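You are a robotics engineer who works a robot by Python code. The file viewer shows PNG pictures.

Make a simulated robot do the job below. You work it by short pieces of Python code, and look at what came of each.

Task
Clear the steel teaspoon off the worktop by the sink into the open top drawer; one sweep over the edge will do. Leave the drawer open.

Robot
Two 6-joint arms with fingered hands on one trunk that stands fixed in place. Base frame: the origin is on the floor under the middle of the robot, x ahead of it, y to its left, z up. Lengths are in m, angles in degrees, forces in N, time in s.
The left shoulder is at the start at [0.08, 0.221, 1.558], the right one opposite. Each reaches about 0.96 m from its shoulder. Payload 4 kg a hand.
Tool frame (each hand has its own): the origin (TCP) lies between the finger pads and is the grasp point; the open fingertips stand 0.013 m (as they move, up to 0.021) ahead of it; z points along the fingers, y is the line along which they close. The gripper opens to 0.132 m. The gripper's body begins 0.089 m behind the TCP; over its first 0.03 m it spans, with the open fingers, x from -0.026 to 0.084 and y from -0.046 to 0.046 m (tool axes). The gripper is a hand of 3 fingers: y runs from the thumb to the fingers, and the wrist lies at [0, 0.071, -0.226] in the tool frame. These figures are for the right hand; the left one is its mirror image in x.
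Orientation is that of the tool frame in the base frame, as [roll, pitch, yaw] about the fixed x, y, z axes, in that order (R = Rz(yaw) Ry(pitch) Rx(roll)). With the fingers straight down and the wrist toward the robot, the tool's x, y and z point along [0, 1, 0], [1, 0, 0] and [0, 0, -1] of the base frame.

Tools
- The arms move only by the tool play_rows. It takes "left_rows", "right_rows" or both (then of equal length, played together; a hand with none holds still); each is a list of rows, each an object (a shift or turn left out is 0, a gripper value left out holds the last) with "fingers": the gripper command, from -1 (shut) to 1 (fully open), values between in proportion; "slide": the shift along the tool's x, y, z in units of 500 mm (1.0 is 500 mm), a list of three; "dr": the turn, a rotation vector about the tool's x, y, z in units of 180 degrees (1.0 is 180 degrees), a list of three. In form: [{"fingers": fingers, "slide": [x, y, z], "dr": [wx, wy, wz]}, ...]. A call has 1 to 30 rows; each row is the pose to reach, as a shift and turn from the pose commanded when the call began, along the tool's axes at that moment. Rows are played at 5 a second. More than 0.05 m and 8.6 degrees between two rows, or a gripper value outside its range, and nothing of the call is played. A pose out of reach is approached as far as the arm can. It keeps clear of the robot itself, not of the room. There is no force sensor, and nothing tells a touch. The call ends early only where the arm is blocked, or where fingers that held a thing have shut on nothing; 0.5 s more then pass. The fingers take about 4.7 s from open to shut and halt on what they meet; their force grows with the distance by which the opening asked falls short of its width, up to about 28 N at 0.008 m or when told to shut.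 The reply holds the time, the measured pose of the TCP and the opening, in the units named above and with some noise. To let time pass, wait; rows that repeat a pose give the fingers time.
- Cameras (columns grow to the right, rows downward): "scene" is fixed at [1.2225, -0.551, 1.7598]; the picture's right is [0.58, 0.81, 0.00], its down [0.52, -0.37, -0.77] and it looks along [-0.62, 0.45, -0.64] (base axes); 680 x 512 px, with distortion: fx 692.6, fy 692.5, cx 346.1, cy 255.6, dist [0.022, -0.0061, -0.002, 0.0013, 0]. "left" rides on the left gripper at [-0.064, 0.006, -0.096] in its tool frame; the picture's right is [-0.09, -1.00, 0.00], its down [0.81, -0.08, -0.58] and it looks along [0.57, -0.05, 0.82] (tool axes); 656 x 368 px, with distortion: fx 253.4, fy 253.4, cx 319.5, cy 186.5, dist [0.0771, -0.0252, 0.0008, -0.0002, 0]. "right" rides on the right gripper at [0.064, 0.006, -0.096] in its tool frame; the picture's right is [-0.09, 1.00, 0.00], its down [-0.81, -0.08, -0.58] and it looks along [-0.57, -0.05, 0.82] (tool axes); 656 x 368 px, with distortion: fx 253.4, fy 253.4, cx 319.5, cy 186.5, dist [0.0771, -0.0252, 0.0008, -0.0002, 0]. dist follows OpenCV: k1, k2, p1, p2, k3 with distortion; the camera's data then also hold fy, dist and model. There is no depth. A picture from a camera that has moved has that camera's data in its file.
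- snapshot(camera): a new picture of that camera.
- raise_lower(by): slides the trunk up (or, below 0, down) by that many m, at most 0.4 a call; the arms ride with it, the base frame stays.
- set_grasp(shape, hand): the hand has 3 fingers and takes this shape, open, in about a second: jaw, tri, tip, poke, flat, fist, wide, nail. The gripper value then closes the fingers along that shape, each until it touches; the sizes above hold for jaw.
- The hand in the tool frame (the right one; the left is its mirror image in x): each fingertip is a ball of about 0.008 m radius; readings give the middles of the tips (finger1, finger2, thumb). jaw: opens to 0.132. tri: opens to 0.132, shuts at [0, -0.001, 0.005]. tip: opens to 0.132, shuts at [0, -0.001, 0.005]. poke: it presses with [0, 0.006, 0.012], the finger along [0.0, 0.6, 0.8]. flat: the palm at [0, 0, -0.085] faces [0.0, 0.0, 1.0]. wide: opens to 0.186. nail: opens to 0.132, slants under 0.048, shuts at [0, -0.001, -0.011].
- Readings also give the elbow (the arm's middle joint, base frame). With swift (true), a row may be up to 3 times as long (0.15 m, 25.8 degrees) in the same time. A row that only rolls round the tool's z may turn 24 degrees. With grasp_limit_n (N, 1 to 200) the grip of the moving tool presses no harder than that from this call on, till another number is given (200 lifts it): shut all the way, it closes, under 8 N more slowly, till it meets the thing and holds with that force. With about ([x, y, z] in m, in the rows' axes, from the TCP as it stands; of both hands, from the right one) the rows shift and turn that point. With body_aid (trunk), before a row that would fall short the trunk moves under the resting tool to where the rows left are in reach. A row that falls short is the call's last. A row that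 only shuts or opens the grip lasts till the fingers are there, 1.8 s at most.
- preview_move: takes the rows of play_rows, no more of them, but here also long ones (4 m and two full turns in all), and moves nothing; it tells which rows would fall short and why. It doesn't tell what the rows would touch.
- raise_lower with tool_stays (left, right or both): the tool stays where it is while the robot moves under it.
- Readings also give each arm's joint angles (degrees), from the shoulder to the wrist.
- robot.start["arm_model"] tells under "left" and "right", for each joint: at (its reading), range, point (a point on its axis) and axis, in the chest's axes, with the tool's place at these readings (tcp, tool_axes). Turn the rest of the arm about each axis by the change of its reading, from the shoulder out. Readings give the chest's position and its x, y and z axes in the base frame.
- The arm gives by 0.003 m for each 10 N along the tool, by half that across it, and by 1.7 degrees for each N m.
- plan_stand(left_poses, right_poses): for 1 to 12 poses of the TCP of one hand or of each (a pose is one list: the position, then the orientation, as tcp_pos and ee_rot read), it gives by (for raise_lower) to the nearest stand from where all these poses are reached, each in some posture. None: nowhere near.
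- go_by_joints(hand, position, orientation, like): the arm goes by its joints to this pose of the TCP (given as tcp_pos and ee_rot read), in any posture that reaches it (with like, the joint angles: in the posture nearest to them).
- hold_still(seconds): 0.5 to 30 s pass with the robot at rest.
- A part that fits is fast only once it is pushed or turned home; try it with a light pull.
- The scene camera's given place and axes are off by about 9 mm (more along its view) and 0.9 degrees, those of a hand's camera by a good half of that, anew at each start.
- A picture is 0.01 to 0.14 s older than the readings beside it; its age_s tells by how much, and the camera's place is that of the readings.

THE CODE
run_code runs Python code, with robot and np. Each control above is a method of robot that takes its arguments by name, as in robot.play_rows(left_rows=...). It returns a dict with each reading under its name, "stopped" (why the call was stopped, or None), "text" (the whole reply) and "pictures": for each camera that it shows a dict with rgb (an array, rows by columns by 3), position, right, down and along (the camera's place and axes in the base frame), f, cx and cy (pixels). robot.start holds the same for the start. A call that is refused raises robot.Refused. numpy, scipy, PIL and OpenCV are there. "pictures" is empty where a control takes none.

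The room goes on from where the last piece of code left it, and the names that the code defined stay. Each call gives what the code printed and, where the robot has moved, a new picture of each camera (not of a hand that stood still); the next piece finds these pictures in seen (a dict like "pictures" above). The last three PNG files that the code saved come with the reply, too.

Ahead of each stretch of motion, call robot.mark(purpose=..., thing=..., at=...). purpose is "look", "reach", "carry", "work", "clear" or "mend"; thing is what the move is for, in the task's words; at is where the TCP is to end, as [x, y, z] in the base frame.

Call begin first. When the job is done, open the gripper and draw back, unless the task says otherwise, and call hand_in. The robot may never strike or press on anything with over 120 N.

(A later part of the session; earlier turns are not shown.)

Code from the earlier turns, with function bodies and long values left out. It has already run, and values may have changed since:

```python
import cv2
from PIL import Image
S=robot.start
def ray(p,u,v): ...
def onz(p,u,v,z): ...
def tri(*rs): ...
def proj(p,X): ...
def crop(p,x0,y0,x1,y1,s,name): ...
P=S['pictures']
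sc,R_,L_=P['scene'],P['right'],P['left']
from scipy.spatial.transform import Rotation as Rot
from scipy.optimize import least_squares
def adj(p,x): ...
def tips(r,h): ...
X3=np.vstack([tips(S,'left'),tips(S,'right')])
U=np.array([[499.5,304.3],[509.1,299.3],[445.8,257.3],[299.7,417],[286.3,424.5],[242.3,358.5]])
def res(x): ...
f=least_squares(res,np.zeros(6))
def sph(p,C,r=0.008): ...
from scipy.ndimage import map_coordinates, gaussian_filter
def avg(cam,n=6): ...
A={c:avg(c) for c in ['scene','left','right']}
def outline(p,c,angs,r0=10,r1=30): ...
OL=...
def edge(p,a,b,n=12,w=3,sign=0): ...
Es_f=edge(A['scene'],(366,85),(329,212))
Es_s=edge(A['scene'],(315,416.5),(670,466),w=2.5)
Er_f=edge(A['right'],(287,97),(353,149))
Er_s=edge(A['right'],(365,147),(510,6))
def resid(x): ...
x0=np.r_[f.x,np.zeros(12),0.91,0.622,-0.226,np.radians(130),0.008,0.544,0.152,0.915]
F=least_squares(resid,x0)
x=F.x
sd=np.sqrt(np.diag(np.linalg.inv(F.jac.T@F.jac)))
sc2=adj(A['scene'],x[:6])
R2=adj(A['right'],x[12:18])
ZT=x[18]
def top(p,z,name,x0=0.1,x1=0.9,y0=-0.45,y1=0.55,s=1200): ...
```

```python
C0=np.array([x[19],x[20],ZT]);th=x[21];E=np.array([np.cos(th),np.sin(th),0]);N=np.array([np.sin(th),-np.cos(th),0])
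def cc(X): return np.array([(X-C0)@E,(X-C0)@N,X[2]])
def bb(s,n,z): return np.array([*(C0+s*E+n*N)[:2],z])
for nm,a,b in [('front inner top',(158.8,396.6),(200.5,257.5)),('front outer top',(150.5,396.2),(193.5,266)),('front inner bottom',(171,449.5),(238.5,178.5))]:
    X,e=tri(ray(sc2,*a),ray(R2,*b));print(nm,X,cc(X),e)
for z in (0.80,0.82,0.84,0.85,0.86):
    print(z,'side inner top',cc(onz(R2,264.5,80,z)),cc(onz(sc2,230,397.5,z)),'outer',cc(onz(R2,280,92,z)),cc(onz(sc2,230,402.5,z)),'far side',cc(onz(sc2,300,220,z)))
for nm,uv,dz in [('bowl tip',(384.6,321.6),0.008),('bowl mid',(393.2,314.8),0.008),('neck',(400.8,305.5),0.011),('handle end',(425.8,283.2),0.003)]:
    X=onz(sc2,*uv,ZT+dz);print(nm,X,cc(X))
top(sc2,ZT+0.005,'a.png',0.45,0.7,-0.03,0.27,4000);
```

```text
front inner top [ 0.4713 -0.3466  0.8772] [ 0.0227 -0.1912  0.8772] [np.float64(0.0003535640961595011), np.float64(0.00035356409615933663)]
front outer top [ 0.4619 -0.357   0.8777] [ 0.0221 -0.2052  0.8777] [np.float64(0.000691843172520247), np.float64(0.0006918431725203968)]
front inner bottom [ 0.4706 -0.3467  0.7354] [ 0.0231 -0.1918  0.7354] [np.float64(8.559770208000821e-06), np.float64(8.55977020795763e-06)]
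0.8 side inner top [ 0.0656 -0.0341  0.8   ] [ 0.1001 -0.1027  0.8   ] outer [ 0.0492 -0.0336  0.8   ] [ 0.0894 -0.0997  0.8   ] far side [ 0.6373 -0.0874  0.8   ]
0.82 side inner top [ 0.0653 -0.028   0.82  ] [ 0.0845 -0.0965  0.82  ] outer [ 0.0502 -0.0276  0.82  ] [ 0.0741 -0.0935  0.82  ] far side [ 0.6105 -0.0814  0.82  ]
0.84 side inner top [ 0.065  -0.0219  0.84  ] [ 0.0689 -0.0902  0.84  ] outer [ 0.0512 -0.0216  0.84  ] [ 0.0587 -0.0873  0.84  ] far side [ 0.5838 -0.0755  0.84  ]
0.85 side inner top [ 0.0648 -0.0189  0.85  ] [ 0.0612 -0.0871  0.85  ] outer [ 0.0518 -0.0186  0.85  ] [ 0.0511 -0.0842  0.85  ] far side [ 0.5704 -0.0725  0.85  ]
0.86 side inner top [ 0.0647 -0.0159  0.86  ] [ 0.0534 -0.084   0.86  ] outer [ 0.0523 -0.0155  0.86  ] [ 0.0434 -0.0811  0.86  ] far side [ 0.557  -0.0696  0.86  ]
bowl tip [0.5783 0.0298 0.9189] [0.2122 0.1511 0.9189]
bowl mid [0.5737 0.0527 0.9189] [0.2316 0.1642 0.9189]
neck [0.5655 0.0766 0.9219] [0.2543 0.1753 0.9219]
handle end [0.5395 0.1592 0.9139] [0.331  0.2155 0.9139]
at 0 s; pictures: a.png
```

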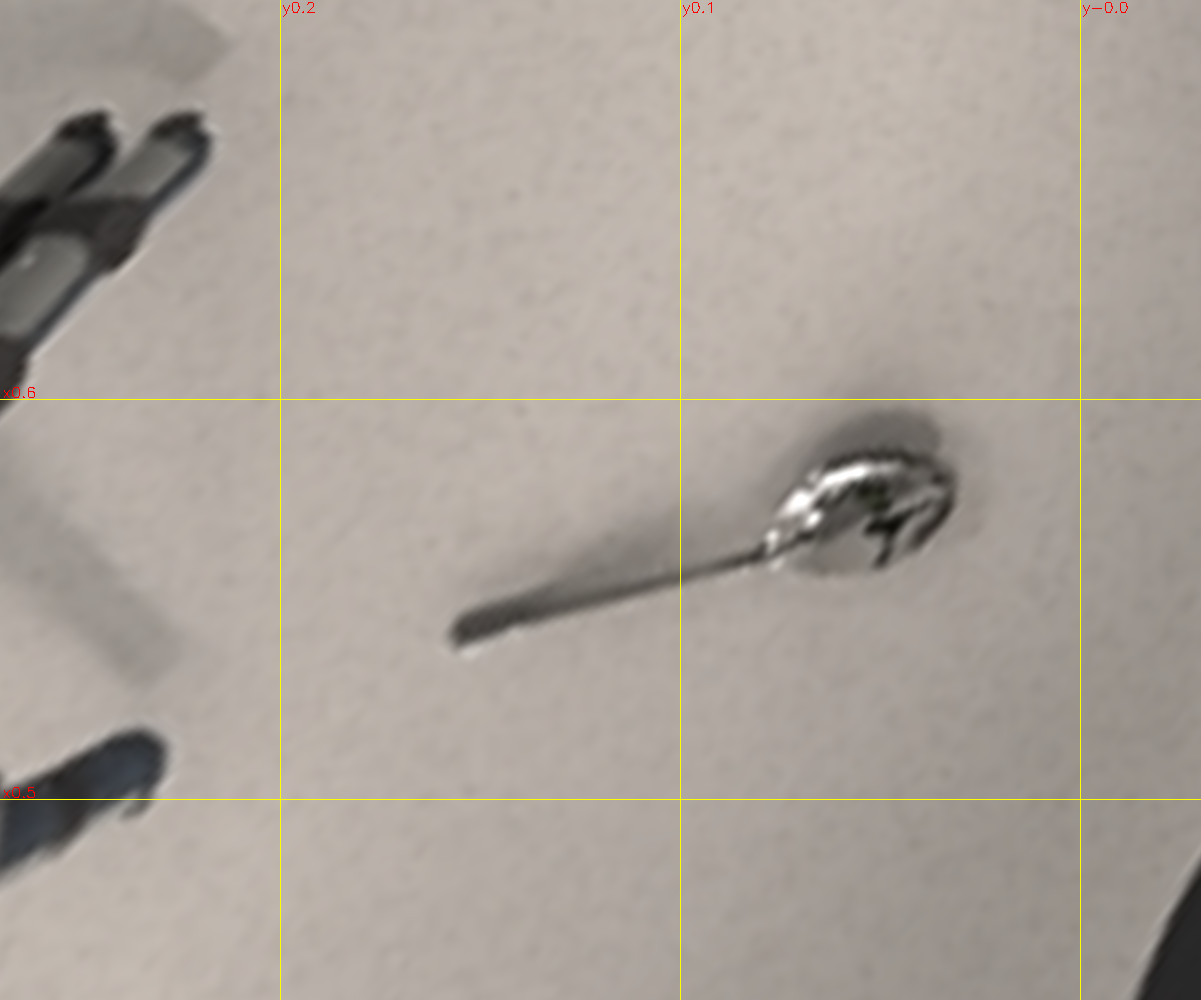

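```python
def Rof(r,h='left'): return Rot.from_euler('xyz',r[h+'_ee_rot'],degrees=True)
def Rphi(phi): return Rot.from_euler('xyz',[180,0,90+phi],degrees=True)
def mkrows(p0,R0,poses,g=None):
    rows=[]
    for i,(p,Rr) in enumerate(poses):
        d={'slide':(R0.inv().apply(np.array(p)-p0)/0.5).tolist(),'dr':((R0.inv()*Rr).as_rotvec()/np.pi).tolist()}
        if g is not None: d['fingers']=float(g[i])
        rows.append(d)
    return rows
M=S['arm_model']['left'];CH=np.array(S['chest position']);CA=np.array(S['chest axes']).T
def fk(q,M=M):
    Rm=np.eye(3);t=np.zeros(3);pts=[]
    for i in range(7):
        pts.append(CH+CA@(Rm@M['point'][i]+t))
        if i==2: continue
        Ri=Rot.from_rotvec(np.array(M['axis'][i])*np.radians(q[i]-M['at'][i])).as_matrix();p=np.array(M['point'][i])
        t=t+Rm@(p-Ri@p);Rm=Rm@Ri
    return CH+CA@(Rm@M['tcp']+t),CA@Rm@np.array(M['tool_axes']).T,np.array(pts)
def ik(p,Rr,q0):
    def r(q):
        a,b,_=fk(q);return np.r_[a-p,0.2*(Rot.from_matrix(b)*Rr.inv()).as_rotvec(),q[2]]
    return least_squares(r,q0).x
BT=np.array([0.5783,0.0298,0]);HE=np.array([0.539,0.1597,0]);a_=(HE-BT)/np.linalg.norm(HE-BT);b_=np.array([a_[1],-a_[0],0]);ang=np.degrees(np.arctan2(a_[1],a_[0]));print(ang)
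p0=np.array(S['left_tcp_pos']);R0=Rof(S)
for phi0 in (ang,ang-160):
    st=BT+0.060*a_+0.045*b_+[0,0,ZT+0.022]
    poses=[(p0+(st-p0)*t,Rphi(phi0*t)) for t in np.linspace(0,1,15)[1:]]
    p=st.copy()
    for k in range(12):
        turn=22*np.clip((k-1)/8,0,1);d=np.radians(ang+90+turn);p=p+0.021*np.array([np.cos(d),np.sin(d),0]);poses.append((p,Rphi(phi0+turn)))
    q=np.array(M['at'])
    for i,(pp,Rr) in enumerate(poses):
        q=ik(pp,Rr,q)
        if i%3==1: print(i,pp,cc(pp),q.round(0),fk(q)[2][5])
    print(robot.preview_move(left_rows=mkrows(p0,R0,poses))['text'])
```

```text
106.83268747665103
1 [0.6007 0.2025 0.9402] [0.3181 0.2894 0.9402] [   0.   40.   -0.   35.   11. -113.   16.] [0.6688 0.2211 1.1659]
4 [0.6015 0.1769 0.9384] [0.2995 0.2718 0.9384] [  -0.   36.   -0.   41.   25. -109.   40.] [0.657  0.2206 1.164 ]
7 [0.6023 0.1514 0.9365] [0.2809 0.2543 0.9365] [  -1.   31.    0.   50.   35. -100.   62.] [0.6365 0.2132 1.1622]
10 [0.6032 0.1258 0.9347] [0.2623 0.2368 0.9347] [ -3.  25.  -0.  59.  40. -87.  83.] [0.6106 0.1961 1.1604]
13 [0.604  0.1003 0.9329] [0.2436 0.2192 0.9329] [ -6.  20.   0.  66.  38. -72. 105.] [0.5835 0.1679 1.1586]
16 [0.544  0.0811 0.9329] [0.2727 0.1633 0.9329] [ -9.  10.  -0.  80.  36. -72. 113.] [0.5203 0.1476 1.1586]
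19 [0.487  0.0544 0.9329] [0.2943 0.1042 0.9329] [-16.   1.  -0.  91.  31. -66. 127.] [0.454  0.1168 1.1586]
22 [0.4344 0.0198 0.9329] [0.3072 0.0426 0.9329] [-25.  -6.  -0.  98.  22. -58. 145.] [0.3928 0.0769 1.1586]
25 [ 0.3853 -0.0197  0.9329] [ 0.3141 -0.02    0.9329] [-35.  -9.  -0. 102.  12. -54. 161.] [0.341  0.0353 1.1586]
every row is in reach
left fingertips at the last pose, as now bent (base frame): [[0.346, 0.047, 0.929], [0.328, 0.032, 0.929], [0.431, -0.077, 0.931]]
1 [0.6007 0.2025 0.9402] [0.3181 0.2894 0.9402] [  -3.   41.   -0.   33.   -3. -114.   -5.] [0.6707 0.1932 1.1659]
4 [0.6015 0.1769 0.9384] [0.2995 0.2718 0.9384] [  -6.   41.    0.   32.   -9. -112.  -13.] [0.6683 0.154  1.164 ]
7 [0.6023 0.1514 0.9365] [0.2809 0.2543 0.9365] [ -10.   42.   -0.   30.  -14. -110.  -20.] [0.6633 0.1157 1.1622]
10 [0.6032 0.1258 0.9347] [0.2623 0.2368 0.9347] [ -14.   42.    0.   29.  -18. -107.  -28.] [0.6559 0.0788 1.1604]
13 [0.604  0.1003 0.9329] [0.2436 0.2192 0.9329] [ -17.   43.   -0.   27.  -23. -103.  -34.] [0.6464 0.0437 1.1586]
16 [0.544  0.0811 0.9329] [0.2727 0.1633 0.9329] [ -21.   28.    0.   53.  -21. -116.  -33.] [0.5891 0.0266 1.1586]
19 [0.487  0.0544 0.9329] [0.2943 0.1042 0.9329] [ -25.   21.   -0.   65.  -13. -124.  -21.] [0.5394 0.007  1.1586]
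22 [0.4344 0.0198 0.9329] [0.3072 0.0426 0.9329] [ -30.   15.    0.   73.   -3. -128.   -5.] [ 0.4931 -0.0196  1.1586]
25 [ 0.3853 -0.0197  0.9329] [ 0.3141 -0.02    0.9329] [ -37.   12.   -0.   77.    5. -129.    8.] [ 0.4458 -0.0563  1.1586]
left hand would fall short: row 17, 18, 19, 20, 21, 22, 23, 24, 25, 26 (row 17: joint 5 at its end (1 is at the shoulder); short by 0.009 m and 1.0 degrees; no clear posture reaches the last pose from here; it does with the tool turned by [-16.0, -26.0, 0.0] degrees about the base axes; with body_aid the robot looks for a place from which the rows are in reach)
left fingertips at the last pose, as now bent (base frame): [[0.441, -0.067, 0.93], [0.453, -0.046, 0.93], [0.319, 0.02, 0.93]]
at 0 s; pictures: scene
```

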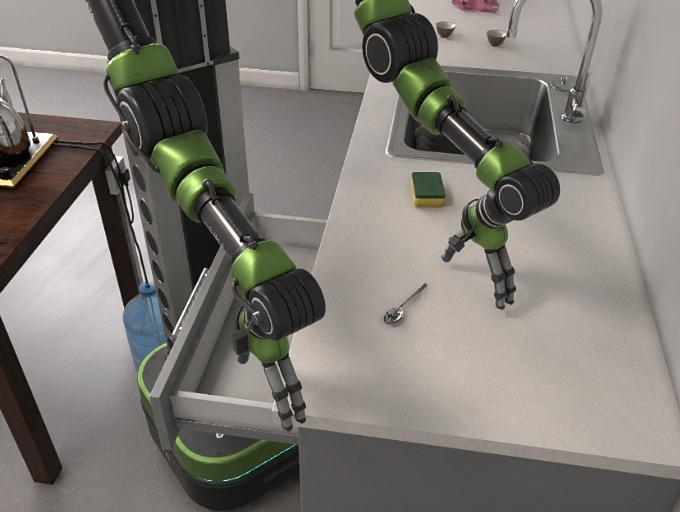

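```python
st=BT+0.060*a_+0.050*b_+[0,0,ZT+0.030]
w=np.array([.35,.7]+[1]*11+[.7,.35]);ts=np.cumsum(w)/w.sum()
poses=[(p0+(st-p0)*t+[0,0,0.018*np.sin(np.pi*t)],Rphi(ang*t)) for t in ts]
g=np.maximum(1-1.24*np.arange(1,16)/14,-0.24)
robot.mark(purpose='reach',thing='steel teaspoon',at=st.tolist())
r1=robot.play_rows(left_rows=mkrows(p0,R0,poses,g))
print(r1['text']);print(st,tips(r1,'left'))
```

```text
t: 1.4
left_tcp_pos: [0.6036, 0.2111, 0.9456]
left_ee_rot: [-179.7, -0.1, 98.3]
left_grip_width: 0.1145
left_shape: jaw
left_fingertips: [[-0.0117, 0.0614, 0.0062], [0.0119, 0.0619, 0.0063], [0.0001, -0.0617, 0.0059]]
left_joint angles: [0.0, 39.1, 0.0, 37.1, 5.9, -115.9, 9.0]
left_elbow: [0.346, 0.2222, 1.293]
left hand out of reach, approached as far as the arm can: row 3 (row 3: joint 5 at its end (1 is at the shoulder); short by 0.01 m and 8.0 degrees)
right_tcp_pos: [0.602, -0.2208, 0.943]
right_ee_rot: [-179.9, -0.1, 89.9]
right_grip_width: 0.132
right_shape: jaw
right_fingertips: [[0.0124, 0.0741, 0.0053], [-0.0117, 0.0742, 0.005], [0.0001, -0.0747, 0.0036]]
right_joint angles: [0.0, 38.9, 0.0, 37.2, 0.0, -116.0, 0.0]
right_elbow: [0.346, -0.2186, 1.2913]
left joints allow a turn about the tool's z of: [180.0, -160.0]
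trunk travel left (down, up): [-0.811, 0.029]
chest position: [0.0067, -0.0001, 1.5581]
chest axes: [[1.0, 0.0, -0.0036], [0.0, 1.0, 0.0], [0.0036, 0.0, 1.0]]
[0.6088 0.1017 0.9409] [[0.666  0.2084 0.9391]
 [0.6631 0.2318 0.939 ]
 [0.5425 0.2023 0.94  ]]
at 1 s; pictures: scene, left
```

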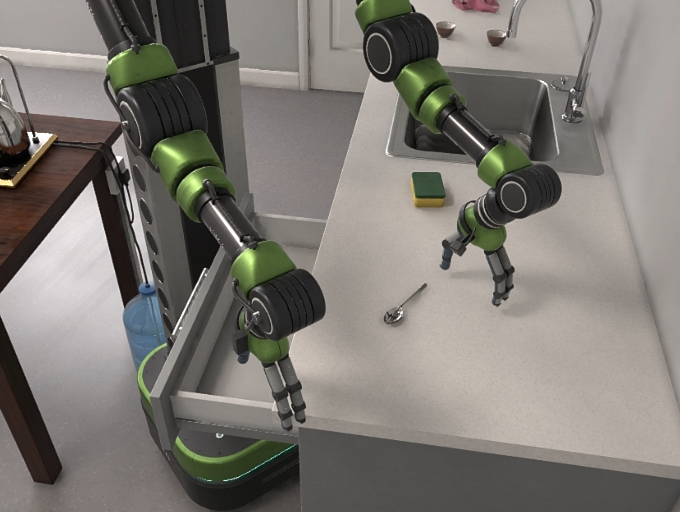

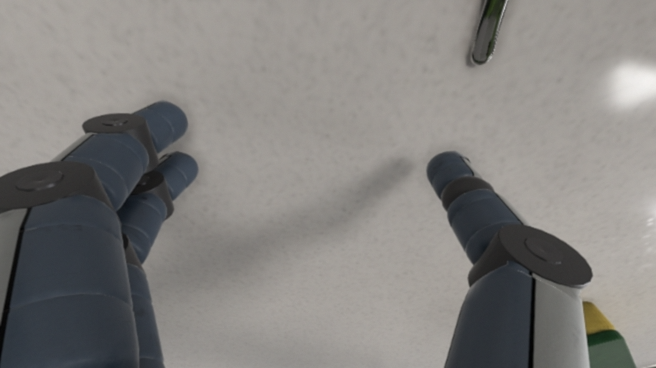

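```python
L1=seen['left'];S1=seen['scene']
print(robot.preview_move(left_rows=[{'slide':[0,0,0]}])['text'])
p1=np.array(r1['left_tcp_pos']);R1=Rof(r1);ph1=8.3
w=np.array([.6]+[1]*11+[.7,.35]);ts=np.cumsum(w)/w.sum()
poses=[(p1+(st-p1)*t+np.array([0.018,0,0.006])*np.sin(np.pi*t),Rphi(ph1+(ang-ph1)*t)) for t in ts]
q=np.array(r1['left_joint angles']);print(ik(p1,R1,q).round(1))
for pp,Rr in poses:
    q=ik(pp,Rr,q);print(pp,q.round(1))
g=np.maximum(0.73-0.085*np.arange(1,15),-0.24)
rows=mkrows(p1,R1,poses,g)
print(robot.preview_move(left_rows=rows)['text'])
```

```text
every row is in reach
left fingertips at the last pose, as now bent (base frame): [[0.664, 0.209, 0.94], [0.66, 0.232, 0.94], [0.539, 0.202, 0.94]]
[   0.    41.    -0.    33.2    5.8 -114.1    8.8]
[0.6065 0.2059 0.9463] [   0.1   41.1    0.    33.3    9.  -113.4   13.5]
[0.6112 0.1973 0.9473] [   0.2   41.7   -0.    32.3   14.1 -111.6   21.3]
[0.6155 0.1886 0.9482] [   0.2   41.7   -0.    32.6   18.9 -109.6   29.1]
[0.6191 0.18   0.9489] [   0.1   40.9   -0.    34.    23.5 -107.6   36.8]
[0.6219 0.1713 0.9493] [  -0.    39.6    0.    36.5   27.7 -105.3   44.5]
[0.6236 0.1627 0.9494] [  -0.2   37.9   -0.    39.7   31.4 -102.7   52.3]
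[0.6243 0.154  0.9491] [ -0.6  35.8   0.   43.4  34.5 -99.8  59.9]
[0.6238 0.1454 0.9485] [ -1.   33.4   0.   47.4  37.  -96.3  67.5]
[0.6223 0.1367 0.9475] [ -1.6  31.    0.   51.4  38.8 -92.4  75. ]
[0.6199 0.1281 0.9461] [ -2.4  28.4   0.   55.4  39.9 -88.2  82.5]
[0.6167 0.1194 0.9446] [ -3.3  25.9   0.   59.1  40.2 -83.5  90. ]
[0.613  0.1108 0.9428] [ -4.4  23.5   0.   62.7  39.7 -78.7  97.6]
[0.6102 0.1047 0.9415] [ -5.3  21.8   0.   64.9  38.8 -75.1 103. ]
[0.6088 0.1017 0.9409] [ -5.8  21.1   0.   66.   38.3 -73.4 105.8]
every row is in reach
left fingertips at the last pose, as now bent (base frame): [[0.6, 0.165, 0.936], [0.577, 0.158, 0.936], [0.625, 0.043, 0.936]]
at 1 s; pictures: scene
```

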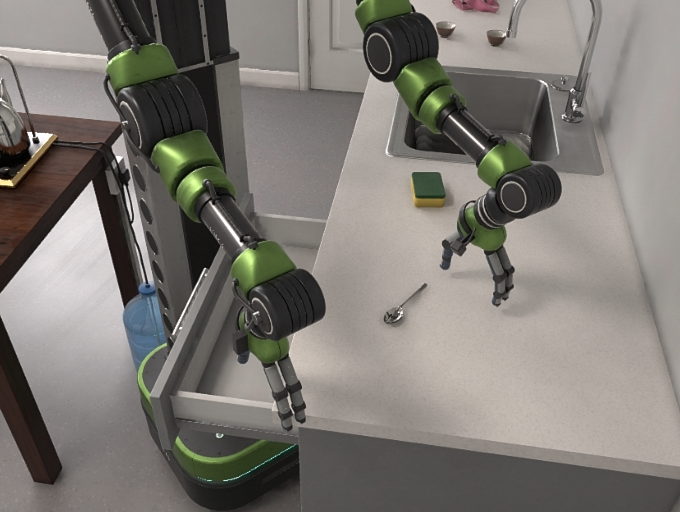

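```python
robot.mark(purpose='reach',thing='steel teaspoon',at=st.tolist())
r2=robot.play_rows(left_rows=rows)
print(r2['text']);print(st,tips(r2,'left'))
print(robot.preview_move(left_rows=[{'slide':[0,0,0]}])['text'])
```

```text
t: 5.3
left_tcp_pos: [0.6059, 0.1014, 0.9419]
left_ee_rot: [-179.8, 0.1, -163.1]
left_grip_width: 0.0496
left_shape: jaw
left_fingertips: [[-0.0121, 0.0327, 0.0052], [0.0119, 0.0328, 0.0043], [0.0001, -0.0336, 0.0048]]
left_joint angles: [-5.8, 19.9, 0.0, 68.1, 38.2, -73.7, 106.2]
left_elbow: [0.2442, 0.2038, 1.2198]
right_tcp_pos: [0.6019, -0.221, 0.943]
right_ee_rot: [-179.9, -0.1, 89.9]
right_grip_width: 0.132
right_shape: jaw
right_fingertips: [[0.0124, 0.0741, 0.0053], [-0.0117, 0.0742, 0.005], [0.0001, -0.0747, 0.0036]]
right_joint angles: [0.0, 39.0, 0.0, 37.0, 0.0, -115.9, 0.0]
right_elbow: [0.3467, -0.2193, 1.29]
left joints allow a turn about the tool's z of: [290.0, -50.0]
trunk travel left (down, up): [-0.811, 0.029]
chest position: [0.0062, -0.0004, 1.5581]
chest axes: [[1.0, 0.0, -0.0033], [0.0, 1.0, 0.0002], [0.0033, -0.0002, 1.0]]
[0.6088 0.1017 0.9409] [[0.608  0.1362 0.9366]
 [0.585  0.1293 0.9375]
 [0.6156 0.0692 0.9372]]
every row is in reach
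left fingertips at the last pose, as now bent (base frame): [[0.608, 0.137, 0.937], [0.585, 0.13, 0.937], [0.617, 0.069, 0.938]]
at 5 s; pictures: scene, left
```

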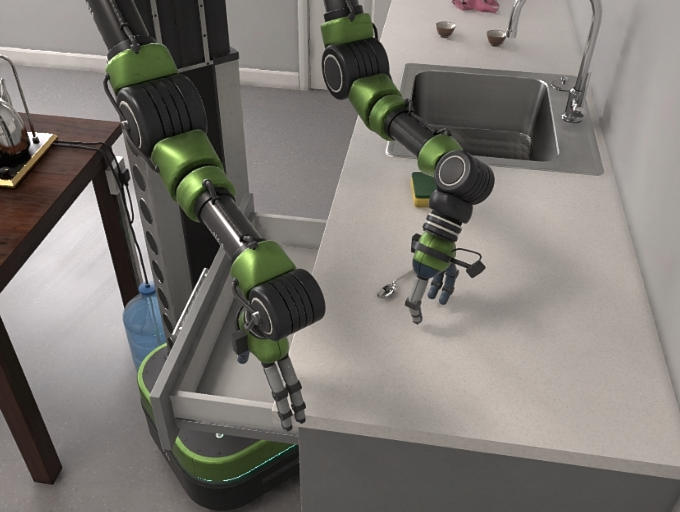

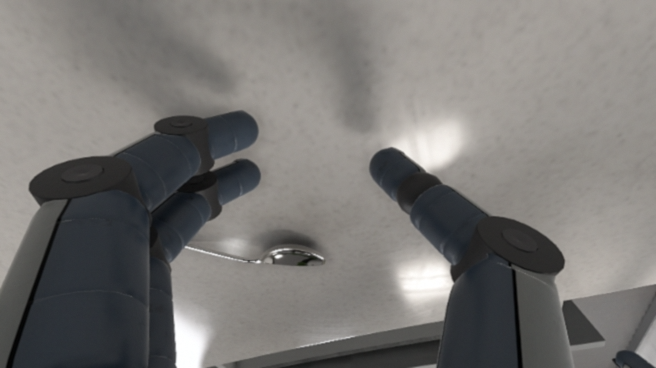

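```python
B={c:avg(c) for c in ['scene','left']}
def Lcal(p,x=x):
    # mount error carried along with the camera
    F0=np.array([L_['right'],L_['down'],L_['along']]).T;F1=np.array([p['right'],p['down'],p['along']]).T
    T=F1@F0.T
    return adj(p,np.r_[T@x[6:9],T@x[9:12]])
sB=adj(B['scene'],x[:6]);lB=Lcal(B['left'])
print(proj(sB,tips(r2,'left')),proj(lB,tips(r2,'left')))
crop(sB,365,250,475,340,11,'a.png')
crop(lB,150,90,450,310,4,'b.png')
top(sB,ZT+0.005,'c.png',0.42,0.67,-0.03,0.27,4000);
```

```text
scene [0. 0. 0.]
left [0. 0. 0.]
[[442.9883 299.5566]
 [431.3535 293.5034]
 [416.9138 317.1202]] [[242.3697 126.4072]
 [246.1429 175.5639]
 [390.0557 164.5625]]
at 5 s; pictures: a.png, b.png, c.png
```

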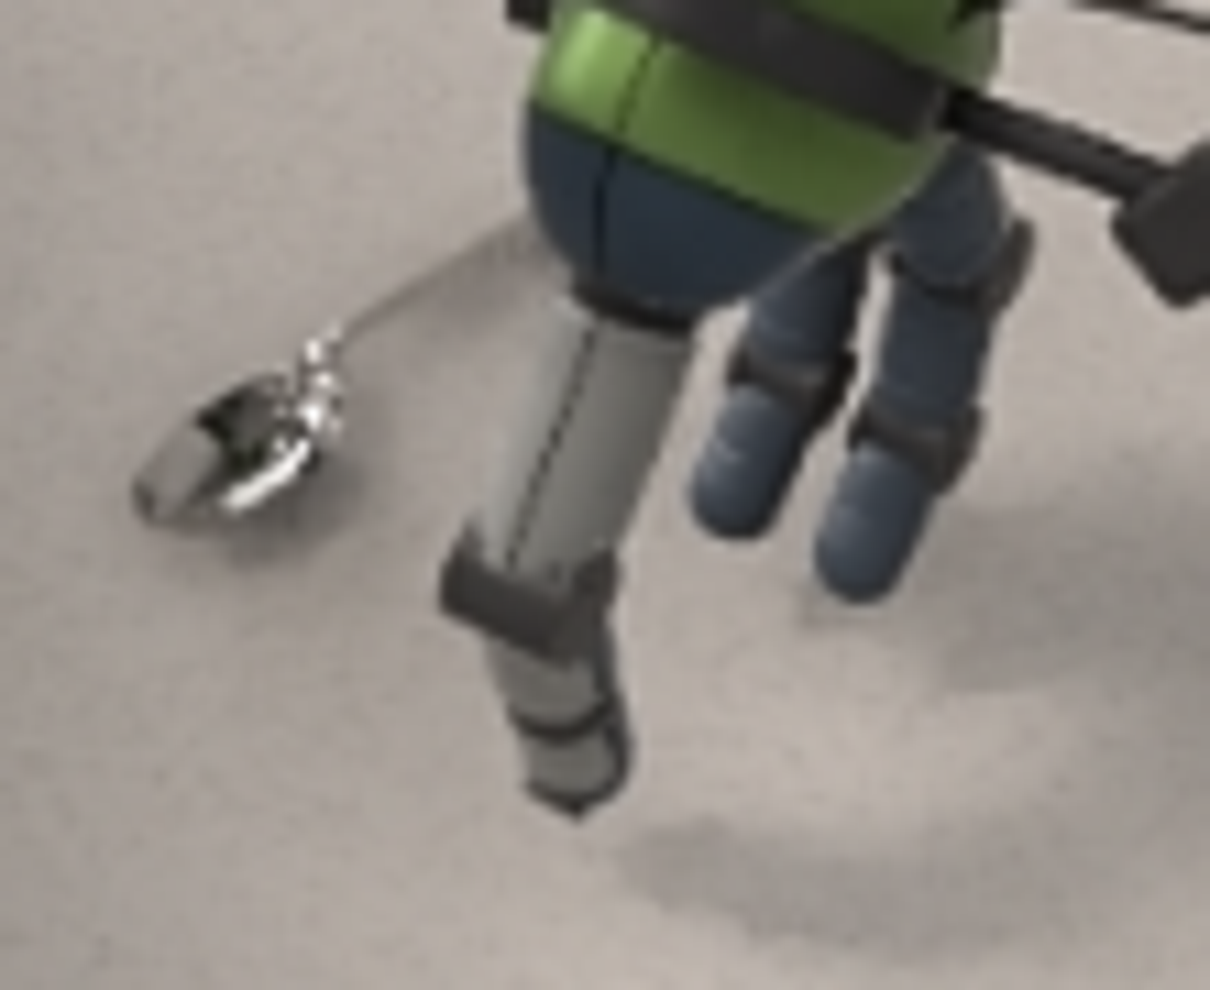

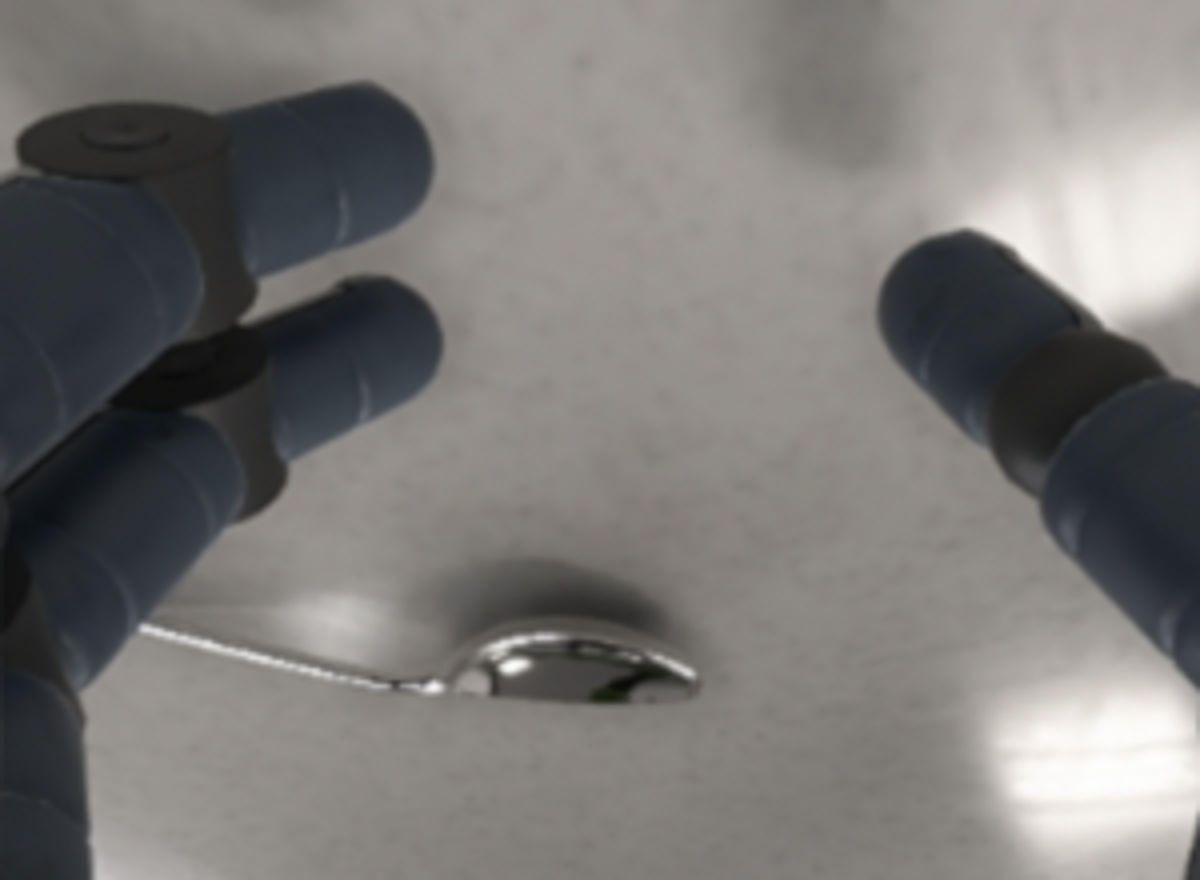

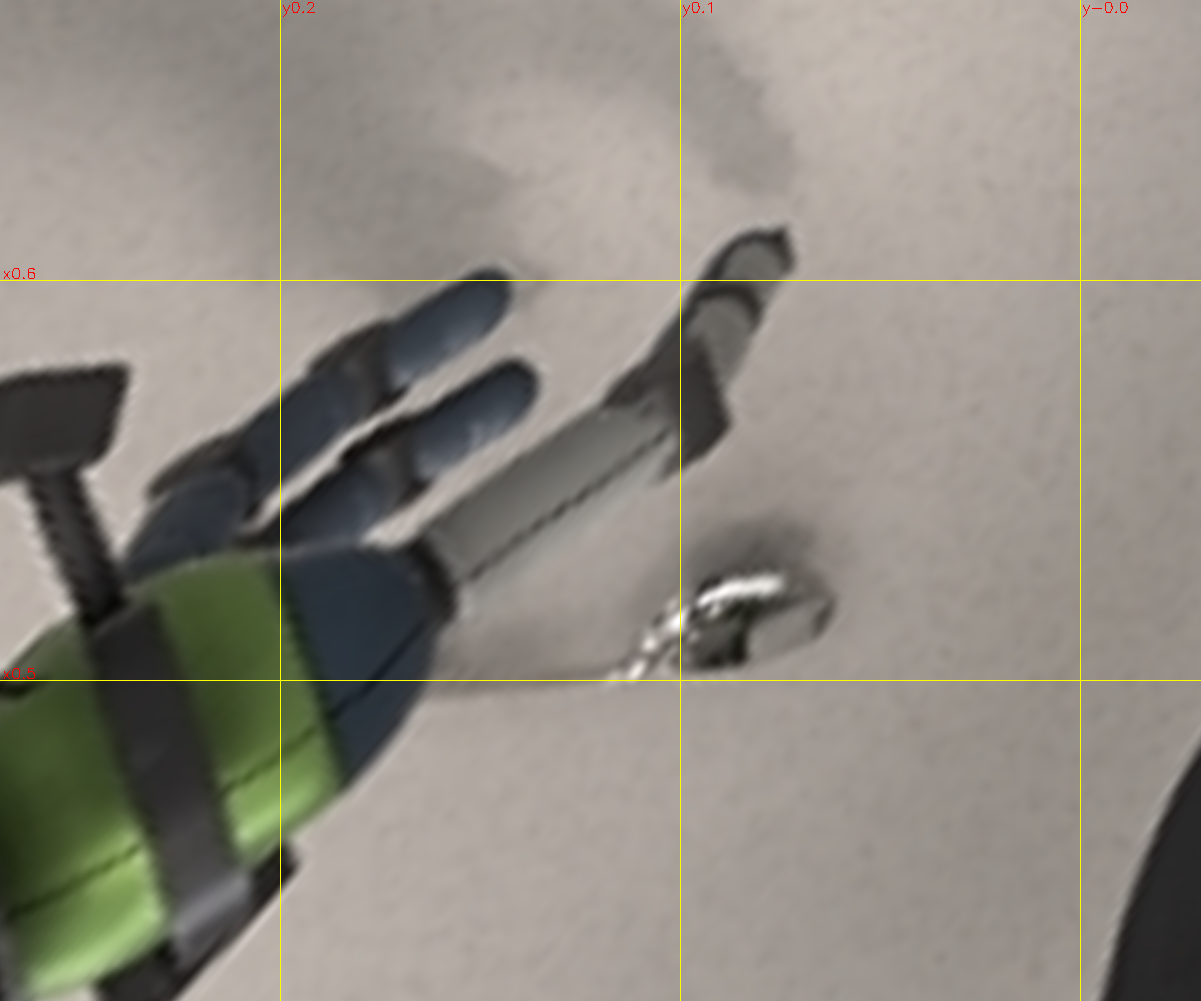

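```python
for nm,a,b in [('bowl tip',(377.2,295.4),(324.5,260.3)),('neck',(393.6,281),(254.5,260.7))]:
    X,e=tri(ray(sB,*a),ray(lB,*b));print(nm,X,cc(X),e)
# handle: intersect scene plane with left rays
o,d1=ray(sB,396,279.6);_,d2=ray(sB,411.5,269.2);n_=np.cross(d1,d2)
for uv in [(245,260.2),(225,256.3),(205,251.5),(186,246.5)]:
    o2,d=ray(lB,*uv);print(o2+d*((o-o2)@n_)/(d@n_))
l0=Lcal(A['left']);l1=Lcal(L1)
def hp(p,z,box):
    I=top(p,z,None,*box,2000).astype(np.float32);g=I.mean(2)
    m=((g>105)&(g<200)&(I[...,0]>=I[...,2])).astype(np.uint8);m=cv2.erode(m,np.ones((21,21),np.uint8))>0
    return gaussian_filter(g,1.2)-gaussian_filter(g,5),m
for nm,pa,pb in [('0-1',l0,l1),('0-2',l0,lB),('1-2',l1,lB)]:
    for z in np.arange(0.902,0.924,0.002):
        box=(0.56,0.74,0.13,0.28)
        ga,ma=hp(pa,z,box);gb,mb=hp(pb,z,box);m=ma&mb
        best=max(((np.corrcoef(ga[m],np.roll(gb,(i,j),(0,1))[m])[0,1],i,j) for i in range(-8,9) for j in range(-8,9)))
        print(nm,round(z,3),m.sum(),np.round(best,3))
Image.fromarray(np.hstack([top(p,ZT,None,0.45,0.75,0.0,0.3,2000) for p in (l1,lB)])).save('a.png')
s=robot.snapshot(camera='left');print(s['text'])
```

```text
bowl tip [0.5183 0.0612 0.9177] [0.2768 0.1311 0.9177] [np.float64(0.0009223724911913329), np.float64(0.0009223724911909267)]
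neck [0.5061 0.1088 0.9213] [0.3191 0.1562 0.9213] [np.float64(0.0004366453497965342), np.float64(0.00043664534979645313)]
[0.5091 0.1154 0.9255]
[0.5057 0.1286 0.9235]
[0.5009 0.1423 0.9197]
[0.4954 0.1558 0.915 ]
0-1 0.902 56201 [0.853 1.    3.   ]
0-1 0.904 55812 [0.84 1.   3.  ]
0-1 0.906 55477 [0.828 2.    3.   ]
0-1 0.908 55106 [0.817 2.    2.   ]
0-1 0.91 54717 [0.81 2.   2.  ]
0-1 0.912 54295 [0.801 3.    2.   ]
0-1 0.914 53919 [0.799 3.    2.   ]
0-1 0.916 53451 [0.776 3.    2.   ]
0-1 0.918 52987 [0.76 4.   1.  ]
0-1 0.92 52460 [0.763 4.    1.   ]
0-1 0.922 51901 [0.745 4.    1.   ]
0-1 0.924 51328 [0.721 5.    1.   ]
0-2 0.902 14322 [ 0.097 -4.    -3.   ]
0-2 0.904 13990 [ 0.207 -8.     8.   ]
0-2 0.906 13666 [ 0.314 -6.     8.   ]
0-2 0.908 13340 [ 0.397 -4.     7.   ]
0-2 0.91 13000 [ 0.493 -3.     6.   ]
0-2 0.912 12658 [ 0.587 -1.     5.   ]
0-2 0.914 12310 [0.672 1.    3.   ]
0-2 0.916 11958 [0.726 3.    2.   ]
0-2 0.918 11624 [0.743 4.    1.   ]
0-2 0.92 11262 [0.671 6.    0.   ]
0-2 0.922 10888 [ 0.574  7.    -2.   ]
0-2 0.924 10490 [ 0.45  8.   -3.  ]
1-2 0.902 15529 [ 0.318 -8.     8.   ]
1-2 0.904 15168 [ 0.479 -8.     7.   ]
1-2 0.906 14815 [ 0.556 -7.     6.   ]
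1-2 0.908 14459 [ 0.609 -6.     5.   ]
1-2 0.91 14089 [ 0.659 -4.     4.   ]
1-2 0.912 13719 [ 0.694 -3.     3.   ]
1-2 0.914 13343 [ 0.717 -1.     2.   ]
1-2 0.916 12956 [0.739 0.    1.   ]
1-2 0.918 12589 [0.73 1.   0.  ]
1-2 0.92 12200 [ 0.734  3.    -1.   ]
1-2 0.922 11794 [ 0.71  4.   -2.  ]
1-2 0.924 11371 [ 0.652  5.    -3.   ]
taken
at 5 s; pictures: a.png
```

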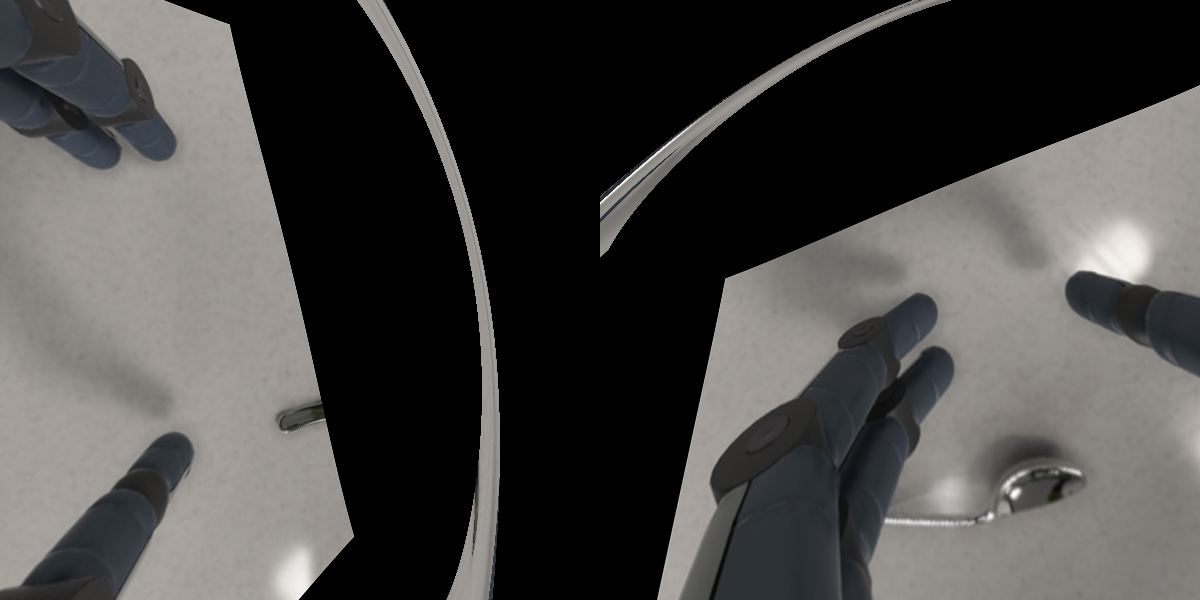

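```python
def rect(p,z,box,s=2000,sg=(1.0,4)):
    x0,x1,y0,y1=box
    xs=np.arange(x1,x0,-1/s);ys=np.arange(y1,y0,-1/s)
    G=np.stack(np.meshgrid(xs,ys,indexing='ij'),-1);G=np.dstack([G,np.full(G.shape[:2],z)])
    D=G-p['position'];cosv=(D@p['along'])/np.linalg.norm(D,axis=2)
    I=top(p,z,None,*box,s).astype(np.float32);g=I.mean(2)
    m=((g>100)&(g<195)&(I[...,0]>=I[...,2])&(cosv>0.56)).astype(np.uint8);m=cv2.erode(m,np.ones((19,19),np.uint8))>0
    g=np.log(g+1)
    return (gaussian_filter(g,sg[0])-gaussian_filter(g,sg[1])).astype(np.float32),m
def match(pa,pb,z,box,hw=18,sr=9,thr=0.6,sg=(1.0,4),s=2000):
    ga,ma=rect(pa,z,box,s,sg);gb,mb=rect(pb,z,box,s,sg);out=[]
    for i in range(hw+sr,ga.shape[0]-hw-sr-1,hw):
        for j in range(hw+sr,ga.shape[1]-hw-sr-1,hw):
            if not(ma[i-hw:i+hw+1,j-hw:j+hw+1].all() and mb[i-hw:i+hw+1,j-hw:j+hw+1].all()): continue
            c=cv2.matchTemplate(gb[i-hw-sr:i+hw+sr+1,j-hw-sr:j+hw+sr+1],ga[i-hw:i+hw+1,j-hw:j+hw+1],cv2.TM_CCOEFF_NORMED)
            u,v=np.unravel_index(c.argmax(),c.shape)
            if c.max()<thr or u in(0,2*sr) or v in (0,2*sr): continue
            du=u-sr+0.5*(c[u-1,v]-c[u+1,v])/(c[u-1,v]-2*c[u,v]+c[u+1,v]);dv=v-sr+0.5*(c[u,v-1]-c[u,v+1])/(c[u,v-1]-2*c[u,v]+c[u,v+1])
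            Xa=np.array([box[1]-i/s,box[3]-j/s,z]);Xb=Xa-[du/s,dv/s,0]
            out.append(np.r_[proj(pa,Xa)[0],proj(pb,Xb)[0],Xa[:2],du,dv,c.max()])
    return np.array(out)
box=(0.42,0.80,-0.08,0.36)
m02=match(l0,lB,0.916,box);m12=match(l1,lB,0.916,box)
ms2=match(sc2,lB,0.912,box,hw=36,sr=14,thr=0.45,sg=(2.2,6));ms0=match(sB,l0,0.912,box,hw=36,sr=14,thr=0.45,sg=(2.2,6))
for m in (m02,m12,ms2,ms0):
    print(len(m));print(m[:,4:][::max(1,len(m)//25)] if len(m) else '')
```

```text
12
[[ 0.6065  0.1935 -3.2352 -2.6387  0.9063]
 [ 0.6065  0.1845 -3.0277 -2.4657  0.9314]
 [ 0.5975  0.2115 -2.8669 -3.2511  0.9376]
 [ 0.5975  0.2025 -2.8821 -3.0426  0.9363]
 [ 0.5975  0.1935 -2.9539 -2.5734  0.8864]
 [ 0.5885  0.2205 -2.6053 -2.8207  0.8834]
 [ 0.5885  0.2115 -2.7211 -3.0745  0.9504]
 [ 0.5885  0.2025 -2.6615 -2.9274  0.9443]
 [ 0.5795  0.2205 -2.6731 -3.1302  0.9613]
 [ 0.5795  0.2115 -2.751  -2.945   0.9478]
 [ 0.5705  0.2205 -2.5499 -3.1455  0.9574]
 [ 0.5705  0.2115 -2.6833 -2.872   0.9511]]
13
[[ 0.6155  0.1755 -0.162  -1.4171  0.8711]
 [ 0.6065  0.1935  0.0962 -1.4913  0.8883]
 [ 0.6065  0.1845  0.0045 -1.3921  0.9145]
 [ 0.5975  0.2115  0.0606 -1.7033  0.937 ]
 [ 0.5975  0.2025  0.0819 -1.6074  0.902 ]
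 [ 0.5975  0.1935  0.0065 -1.3626  0.8519]
 [ 0.5885  0.2205  0.1452 -1.7801  0.9387]
 [ 0.5885  0.2115  0.1483 -1.6954  0.9439]
 [ 0.5885  0.2025  0.2032 -1.571   0.9119]
 [ 0.5795  0.2205  0.1613 -1.7291  0.9319]
 [ 0.5795  0.2115  0.0279 -1.6919  0.9265]
 [ 0.5705  0.2205 -0.017  -1.7741  0.8112]
 [ 0.5705  0.2115 -0.0185 -1.4426  0.8421]]
22
[[  0.667    0.011    5.8184  -4.6251   0.9033]
 [  0.649   -0.007    6.0072  -5.0511   0.8979]
 [  0.649   -0.025    6.3897  -5.0758   0.8885]
 [  0.631    0.101    5.3041  -6.6237   0.4802]
 [  0.631   -0.007    5.6405  -5.6268   0.8543]
 [  0.631   -0.025    6.3685  -5.7997   0.9136]
 [  0.631   -0.043    6.5452  -6.0707   0.8821]
 [  0.613    0.101    4.7889  -6.584    0.6471]
 [  0.595    0.101    4.1017  -5.8791   0.5881]
 [  0.523    0.029    3.0254  -9.0381   0.8196]
 [  0.505    0.029    2.3599  -9.3378   0.8549]
 [  0.487    0.029    1.3754  -9.8797   0.86  ]
 [  0.469    0.083   -0.5816  -9.1101   0.828 ]
 [  0.469    0.065   -0.5061  -9.3182   0.826 ]
 [  0.469    0.047   -0.0066  -9.7191   0.864 ]
 [  0.469    0.029    0.1506 -10.4439   0.8422]
 [  0.451    0.119   -1.4975  -8.6281   0.861 ]
 [  0.451    0.101   -1.3522  -9.0861   0.8809]
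 [  0.451    0.083   -1.4482  -9.4034   0.8785]
 [  0.451    0.065   -1.3627  -9.9017   0.8775]
 [  0.451    0.047   -1.3654 -10.2573   0.8332]
 [  0.451    0.029   -1.1547 -11.0259   0.7743]]
38
[[ 0.685   0.335   5.7743  7.7088  0.8642]
 [ 0.667   0.335   5.1902  7.2889  0.8486]
 [ 0.667   0.317   5.1064  5.8231  0.8651]
 [ 0.667   0.299   4.839   4.4321  0.8608]
 [ 0.649   0.335   4.1587  6.5773  0.8351]
 [ 0.649   0.317   4.2515  5.3413  0.7966]
 [ 0.649   0.299   4.0024  4.1022  0.8128]
 [ 0.649   0.281   4.4114  2.9992  0.8431]
 [ 0.649   0.263   4.5751  2.2256  0.8424]
 [ 0.649   0.245   4.3647  1.2743  0.8477]
 [ 0.649   0.227   4.4706  0.3352  0.8484]
 [ 0.649   0.209   4.4909 -0.2732  0.8623]
 [ 0.631   0.335   2.9831  6.2584  0.8454]
 [ 0.631   0.317   2.8867  4.9991  0.7945]
 [ 0.631   0.299   2.7976  3.8438  0.761 ]
 [ 0.631   0.281   3.3765  2.7175  0.8217]
 [ 0.631   0.263   3.8015  1.4128  0.8713]
 [ 0.631   0.245   3.592   0.8328  0.8643]
 [ 0.631   0.227   3.7296  0.2894  0.8302]
 [ 0.631   0.209   4.1247 -0.5698  0.8421]
 [ 0.631   0.191   4.4385 -2.0949  0.7963]
 [ 0.613   0.335   2.0328  6.4532  0.8018]
 [ 0.613   0.317   2.0214  5.1656  0.819 ]
 [ 0.613   0.299   2.1553  4.0073  0.7982]
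 [ 0.613   0.281   2.8077  2.3552  0.8135]
 [ 0.613   0.263   3.2464  1.3183  0.8725]
 [ 0.613   0.245   3.0523  0.6223  0.8799]
 [ 0.613   0.227   3.2008  0.2609  0.8394]
 [ 0.613   0.209   3.6213 -0.9378  0.8022]
 [ 0.595   0.335   1.2128  6.225   0.809 ]
 [ 0.595   0.317   1.4865  4.9329  0.7568]
 [ 0.595   0.299   2.0789  3.1416  0.7583]
 [ 0.577   0.335   0.7584  5.4281  0.822 ]
 [ 0.577   0.317   1.0461  4.3844  0.8   ]
 [ 0.559   0.335   0.1675  5.111   0.8373]
 [ 0.541   0.335  -0.8929  4.8512  0.8382]
 [ 0.523   0.335  -2.3418  4.6671  0.8795]
 [ 0.505   0.335  -3.0329  4.6064  0.8861]]
at 5 s; pictures: none, as the robot has not moved
```

```python
msr=match(sB,R2,0.914,(0.5,0.8,-0.25,0.0),hw=30,sr=14,thr=0.6,sg=(2.2,6));print(len(msr))
ms1=match(sB,l1,0.915,box,hw=36,sr=14,thr=0.7,sg=(2.2,6));print(len(ms1))
OL2=[outline(B['left'],(241,127),range(-50,61,10),10,24),outline(B['left'],(245,175),range(-50,61,10),10,24),outline(B['left'],(387,165),range(120,221,10),10,24)]
OL1=[outline(L1,(169,119),range(-30,81,10),10,26),outline(L1,(181,168),range(-30,71,10),10,24),outline(L1,(445,168),range(100,201,10),10,24)]
U2=np.array([[865,553],[737,492],[577,760]])/11+[365,250]-0.5
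def rays(p,uv):
    K=np.array([[p['f'],0,p['cx']],[0,p['fy'],p['cy']],[0,0,1]])
    n=cv2.undistortPoints(np.ascontiguousarray(uv,float).reshape(-1,1,2),K,np.array(p['dist']))[:,0]
    d=n[:,:1]*p['right']+n[:,1:]*p['down']+p['along'];return d/np.linalg.norm(d,axis=1,keepdims=True)
def onzs(p,uv,z):
    d=rays(p,uv);return p['position']+d*((z-p['position'][2])/d[:,2:])
def noisy(p,T,c,e):
    Rr=Rot.from_rotvec(e[3:]);q=adj(p,np.r_[0,0,0,e[3:]]);q['position']=c+Rr.apply(p['position']-c)+e[:3]
    return q,c+Rr.apply(T-c)+e[:3]
reads=[(L_,S,OL['left']),(L1,r1,OL1),(B['left'],r2,OL2)]
def cams(y):
    return [noisy(Lcal(p,y),tips(r,'left'),np.array(r['left_tcp_pos']),y[23+6*i:29+6*i]) for i,(p,r,_) in enumerate(reads)]
def resid2(y,show=False):
    s=adj(sc,y[:6]);z,cx,cy,th,rb=y[18:23];Ls=cams(y)
    r,TR=noisy(adj(R_,y[12:18]),tips(S,'right'),np.array(S['right_tcp_pos']),y[41:47])
    out=[((proj(s,np.vstack([Ls[0][1],TR,Ls[2][1]]))-np.vstack([U,U2]))/0.6).ravel(),y[:3]/0.007,y[3:6]/np.radians(0.7)]
    for k in (6,12): out+=[y[k:k+3]/0.004,y[k+3:k+6]/np.radians(0.4)]
    for k in (23,29,35,41): out+=[y[k:k+3]/0.0007,y[k+3:k+6]/np.radians(0.15)]
    for (c,T),ol in zip(Ls+[(r,TR)],[OL['left'],OL1,OL2,OL['right']]):
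        for C,o in zip(T,ol): out.append((np.linalg.norm(np.cross(C-c['position'],rays(c,o)),axis=1)-rb)/0.0012)
    e=np.array([np.cos(th),np.sin(th),0]);n=np.array([np.sin(th),-np.cos(th),0]);C=np.array([cx,cy,z])
    for c,Ee,d in ((s,Es_f,e),(s,Es_s,n),(r,Er_f,e),(r,Er_s,n)):
        Nn=np.cross(C-c['position'],d);Nn/=np.linalg.norm(Nn);out.append(rays(c,Ee)@Nn*c['f']/0.7)
    for m,a,b,sg in ((m02,Ls[0][0],Ls[2][0],0.0002),(m12,Ls[1][0],Ls[2][0],0.0002),(ms2,s,Ls[2][0],0.0004),(ms0,s,Ls[0][0],0.0004),(ms1,s,Ls[1][0],0.0004),(msr,s,r,0.0004)):
        if len(m): out.append((onzs(a,m[:,:2],z)-onzs(b,m[:,2:4],z))[:,:2]/sg)
    out.append([(rb-0.008)/0.0005])
    if show: print([round(float(np.sqrt(np.mean(np.square(o)))),2) for o in out])
    return np.concatenate([np.ravel(o) for o in out])
F=least_squares(resid2,np.r_[x[:23],np.zeros(24)],x_scale=0.001);y=F.x;sd=np.sqrt(np.diag(np.linalg.inv(F.jac.T@F.jac)))
print(y,sd,sep='\n');resid2(y,True)
Ls=cams(y);print('tips over top',Ls[2][1][:,2]-0.008-y[18])
sB=adj(B['scene'],y[:6]);lB=Ls[2][0]
for nm,a,b in [('bowl tip',(377.2,295.4),(324.5,260.3)),('neck',(393.6,281),(254.5,260.7))]:
    X,e=tri(ray(sB,*a),ray(lB,*b));print(nm,X,cc(X),e)
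o,d1=ray(sB,396,279.6);_,d2=ray(sB,411.5,269.2);n_=np.cross(d1,d2)
for uv in [(245,260.2),(225,256.3),(205,251.5),(186,246.5)]:
    o2,d=ray(lB,*uv);print(o2+d*((o-o2)@n_)/(d@n_))
```

```text
0
30
[-0.0015  0.0051  0.0025  0.0227 -0.003  -0.0081 -0.0025  0.0059 -0.0002  0.0139 -0.0018  0.0034 -0.0002  0.002   0.0047 -0.0002  0.0015  0.004
  0.9106  0.6217 -0.227   2.3596  0.008   0.0004  0.0006  0.001   0.0013  0.0002  0.0012 -0.0005  0.0001  0.0001 -0.0009  0.001   0.0002  0.0006
 -0.0006 -0.0008 -0.0006  0.0006  0.0012 -0.0005 -0.0001 -0.0003  0.0001 -0.0004 -0.0001]
[0.0019 0.0021 0.0022 0.0012 0.0009 0.0019 0.0003 0.0003 0.0005 0.0019 0.0017 0.0021 0.0012 0.001  0.001  0.0062 0.0061 0.0039 0.0006 0.0008 0.0008
 0.0019 0.0002 0.0004 0.0004 0.0004 0.0019 0.0017 0.0016 0.0004 0.0004 0.0004 0.0019 0.0017 0.0016 0.0004 0.0004 0.0004 0.0017 0.0019 0.0016 0.0006
 0.0006 0.0006 0.0026 0.0025 0.0023]
[0.71, 0.48, 1.15, 0.93, 1.19, 0.73, 0.35, 1.01, 0.39, 0.44, 0.29, 1.01, 0.32, 0.5, 0.1, 0.52, 0.3, 0.54, 0.25, 0.62, 0.5, 0.99, 0.51, 0.46, 0.2, 0.21, 0.2, 0.12, 0.33, 0.06, 0.09, 0.39, 0.22, 0.29, 0.33, 0.38, 0.06]
tips over top [0.0171 0.018  0.0178]
bowl tip [0.5198 0.0597 0.9194] [0.2747 0.1311 0.9194] [np.float64(0.0017650982822323908), np.float64(0.001765098282232345)]
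neck [0.5077 0.107  0.9233] [0.3167 0.1561 0.9233] [np.float64(0.00041245052487906), np.float64(0.00041245052487891336)]
[0.5071 0.1131 0.9237]
[0.5038 0.1266 0.9219]
[0.4991 0.1404 0.9183]
[0.4939 0.154  0.9139]
at 5 s; pictures: none, as the robot has not moved
```

```python
ZT=y[18]
BT=np.array([0.5195,0.060,0]);an=np.radians(103.5);a_=np.array([np.cos(an),np.sin(an),0]);b_=np.array([a_[1],-a_[0],0])
p2=np.array([0.6064,0.1016,0.9419]);R2_=Rphi(106.9)
p3=BT+0.060*a_+0.036*b_+[0,0,0.9419-0.0155]
w=np.array([.5,1,1,1,.8,.4]);ts=np.cumsum(w)/w.sum()
poses=[(np.r_[(p2+(p3-p2)*t)[:2],p2[2]+(p3[2]-p2[2])*t],Rphi(106.9-1.4*t)) for t in ts]
rows=mkrows(p2,R2_,poses)
pv=robot.preview_move(left_rows=rows)['text'];print(pv)
if 'every row is in reach' in pv:
    robot.mark(purpose='reach',thing='steel teaspoon',at=p3.tolist())
    r3=robot.play_rows(left_rows=rows);print(r3['text']);print(p3,tips(r3,'left'))
```

```text
every row is in reach
left fingertips at the last pose, as now bent (base frame): [[0.543, 0.162, 0.921], [0.52, 0.155, 0.921], [0.55, 0.094, 0.922]]
t: 7.1
left_tcp_pos: [0.5405, 0.128, 0.926]
left_ee_rot: [-179.8, 0.1, -164.0]
left_grip_width: 0.0496
left_shape: jaw
left_fingertips: [[-0.0121, 0.0327, 0.0052], [0.0119, 0.0328, 0.0043], [0.0001, -0.0336, 0.0048]]
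left_joint angles: [-3.2, 8.9, 0.0, 80.6, 38.7, -77.1, 104.4]
left_elbow: [0.1759, 0.2142, 1.1937]
right_tcp_pos: [0.6018, -0.2209, 0.943]
right_ee_rot: [-179.9, -0.1, 89.9]
right_grip_width: 0.132
right_shape: jaw
right_fingertips: [[0.0124, 0.0741, 0.0053], [-0.0117, 0.0742, 0.005], [0.0001, -0.0747, 0.0036]]
right_joint angles: [0.0, 39.1, 0.0, 36.7, 0.0, -115.8, 0.0]
right_elbow: [0.3439, -0.2207, 1.292]
left joints allow a turn about the tool's z of: [70.0, -50.0]
trunk travel left (down, up): [-0.811, 0.029]
chest position: [0.0056, -0.0015, 1.5571]
chest axes: [[1.0, 0.0, -0.003], [0.0, 1.0, 0.0001], [0.003, -0.0001, 1.0]]
[0.5405 0.1267 0.9264] [[0.5431 0.1628 0.9207]
 [0.52   0.1562 0.9216]
 [0.5497 0.0957 0.9213]]
at 7 s; pictures: scene, left
```

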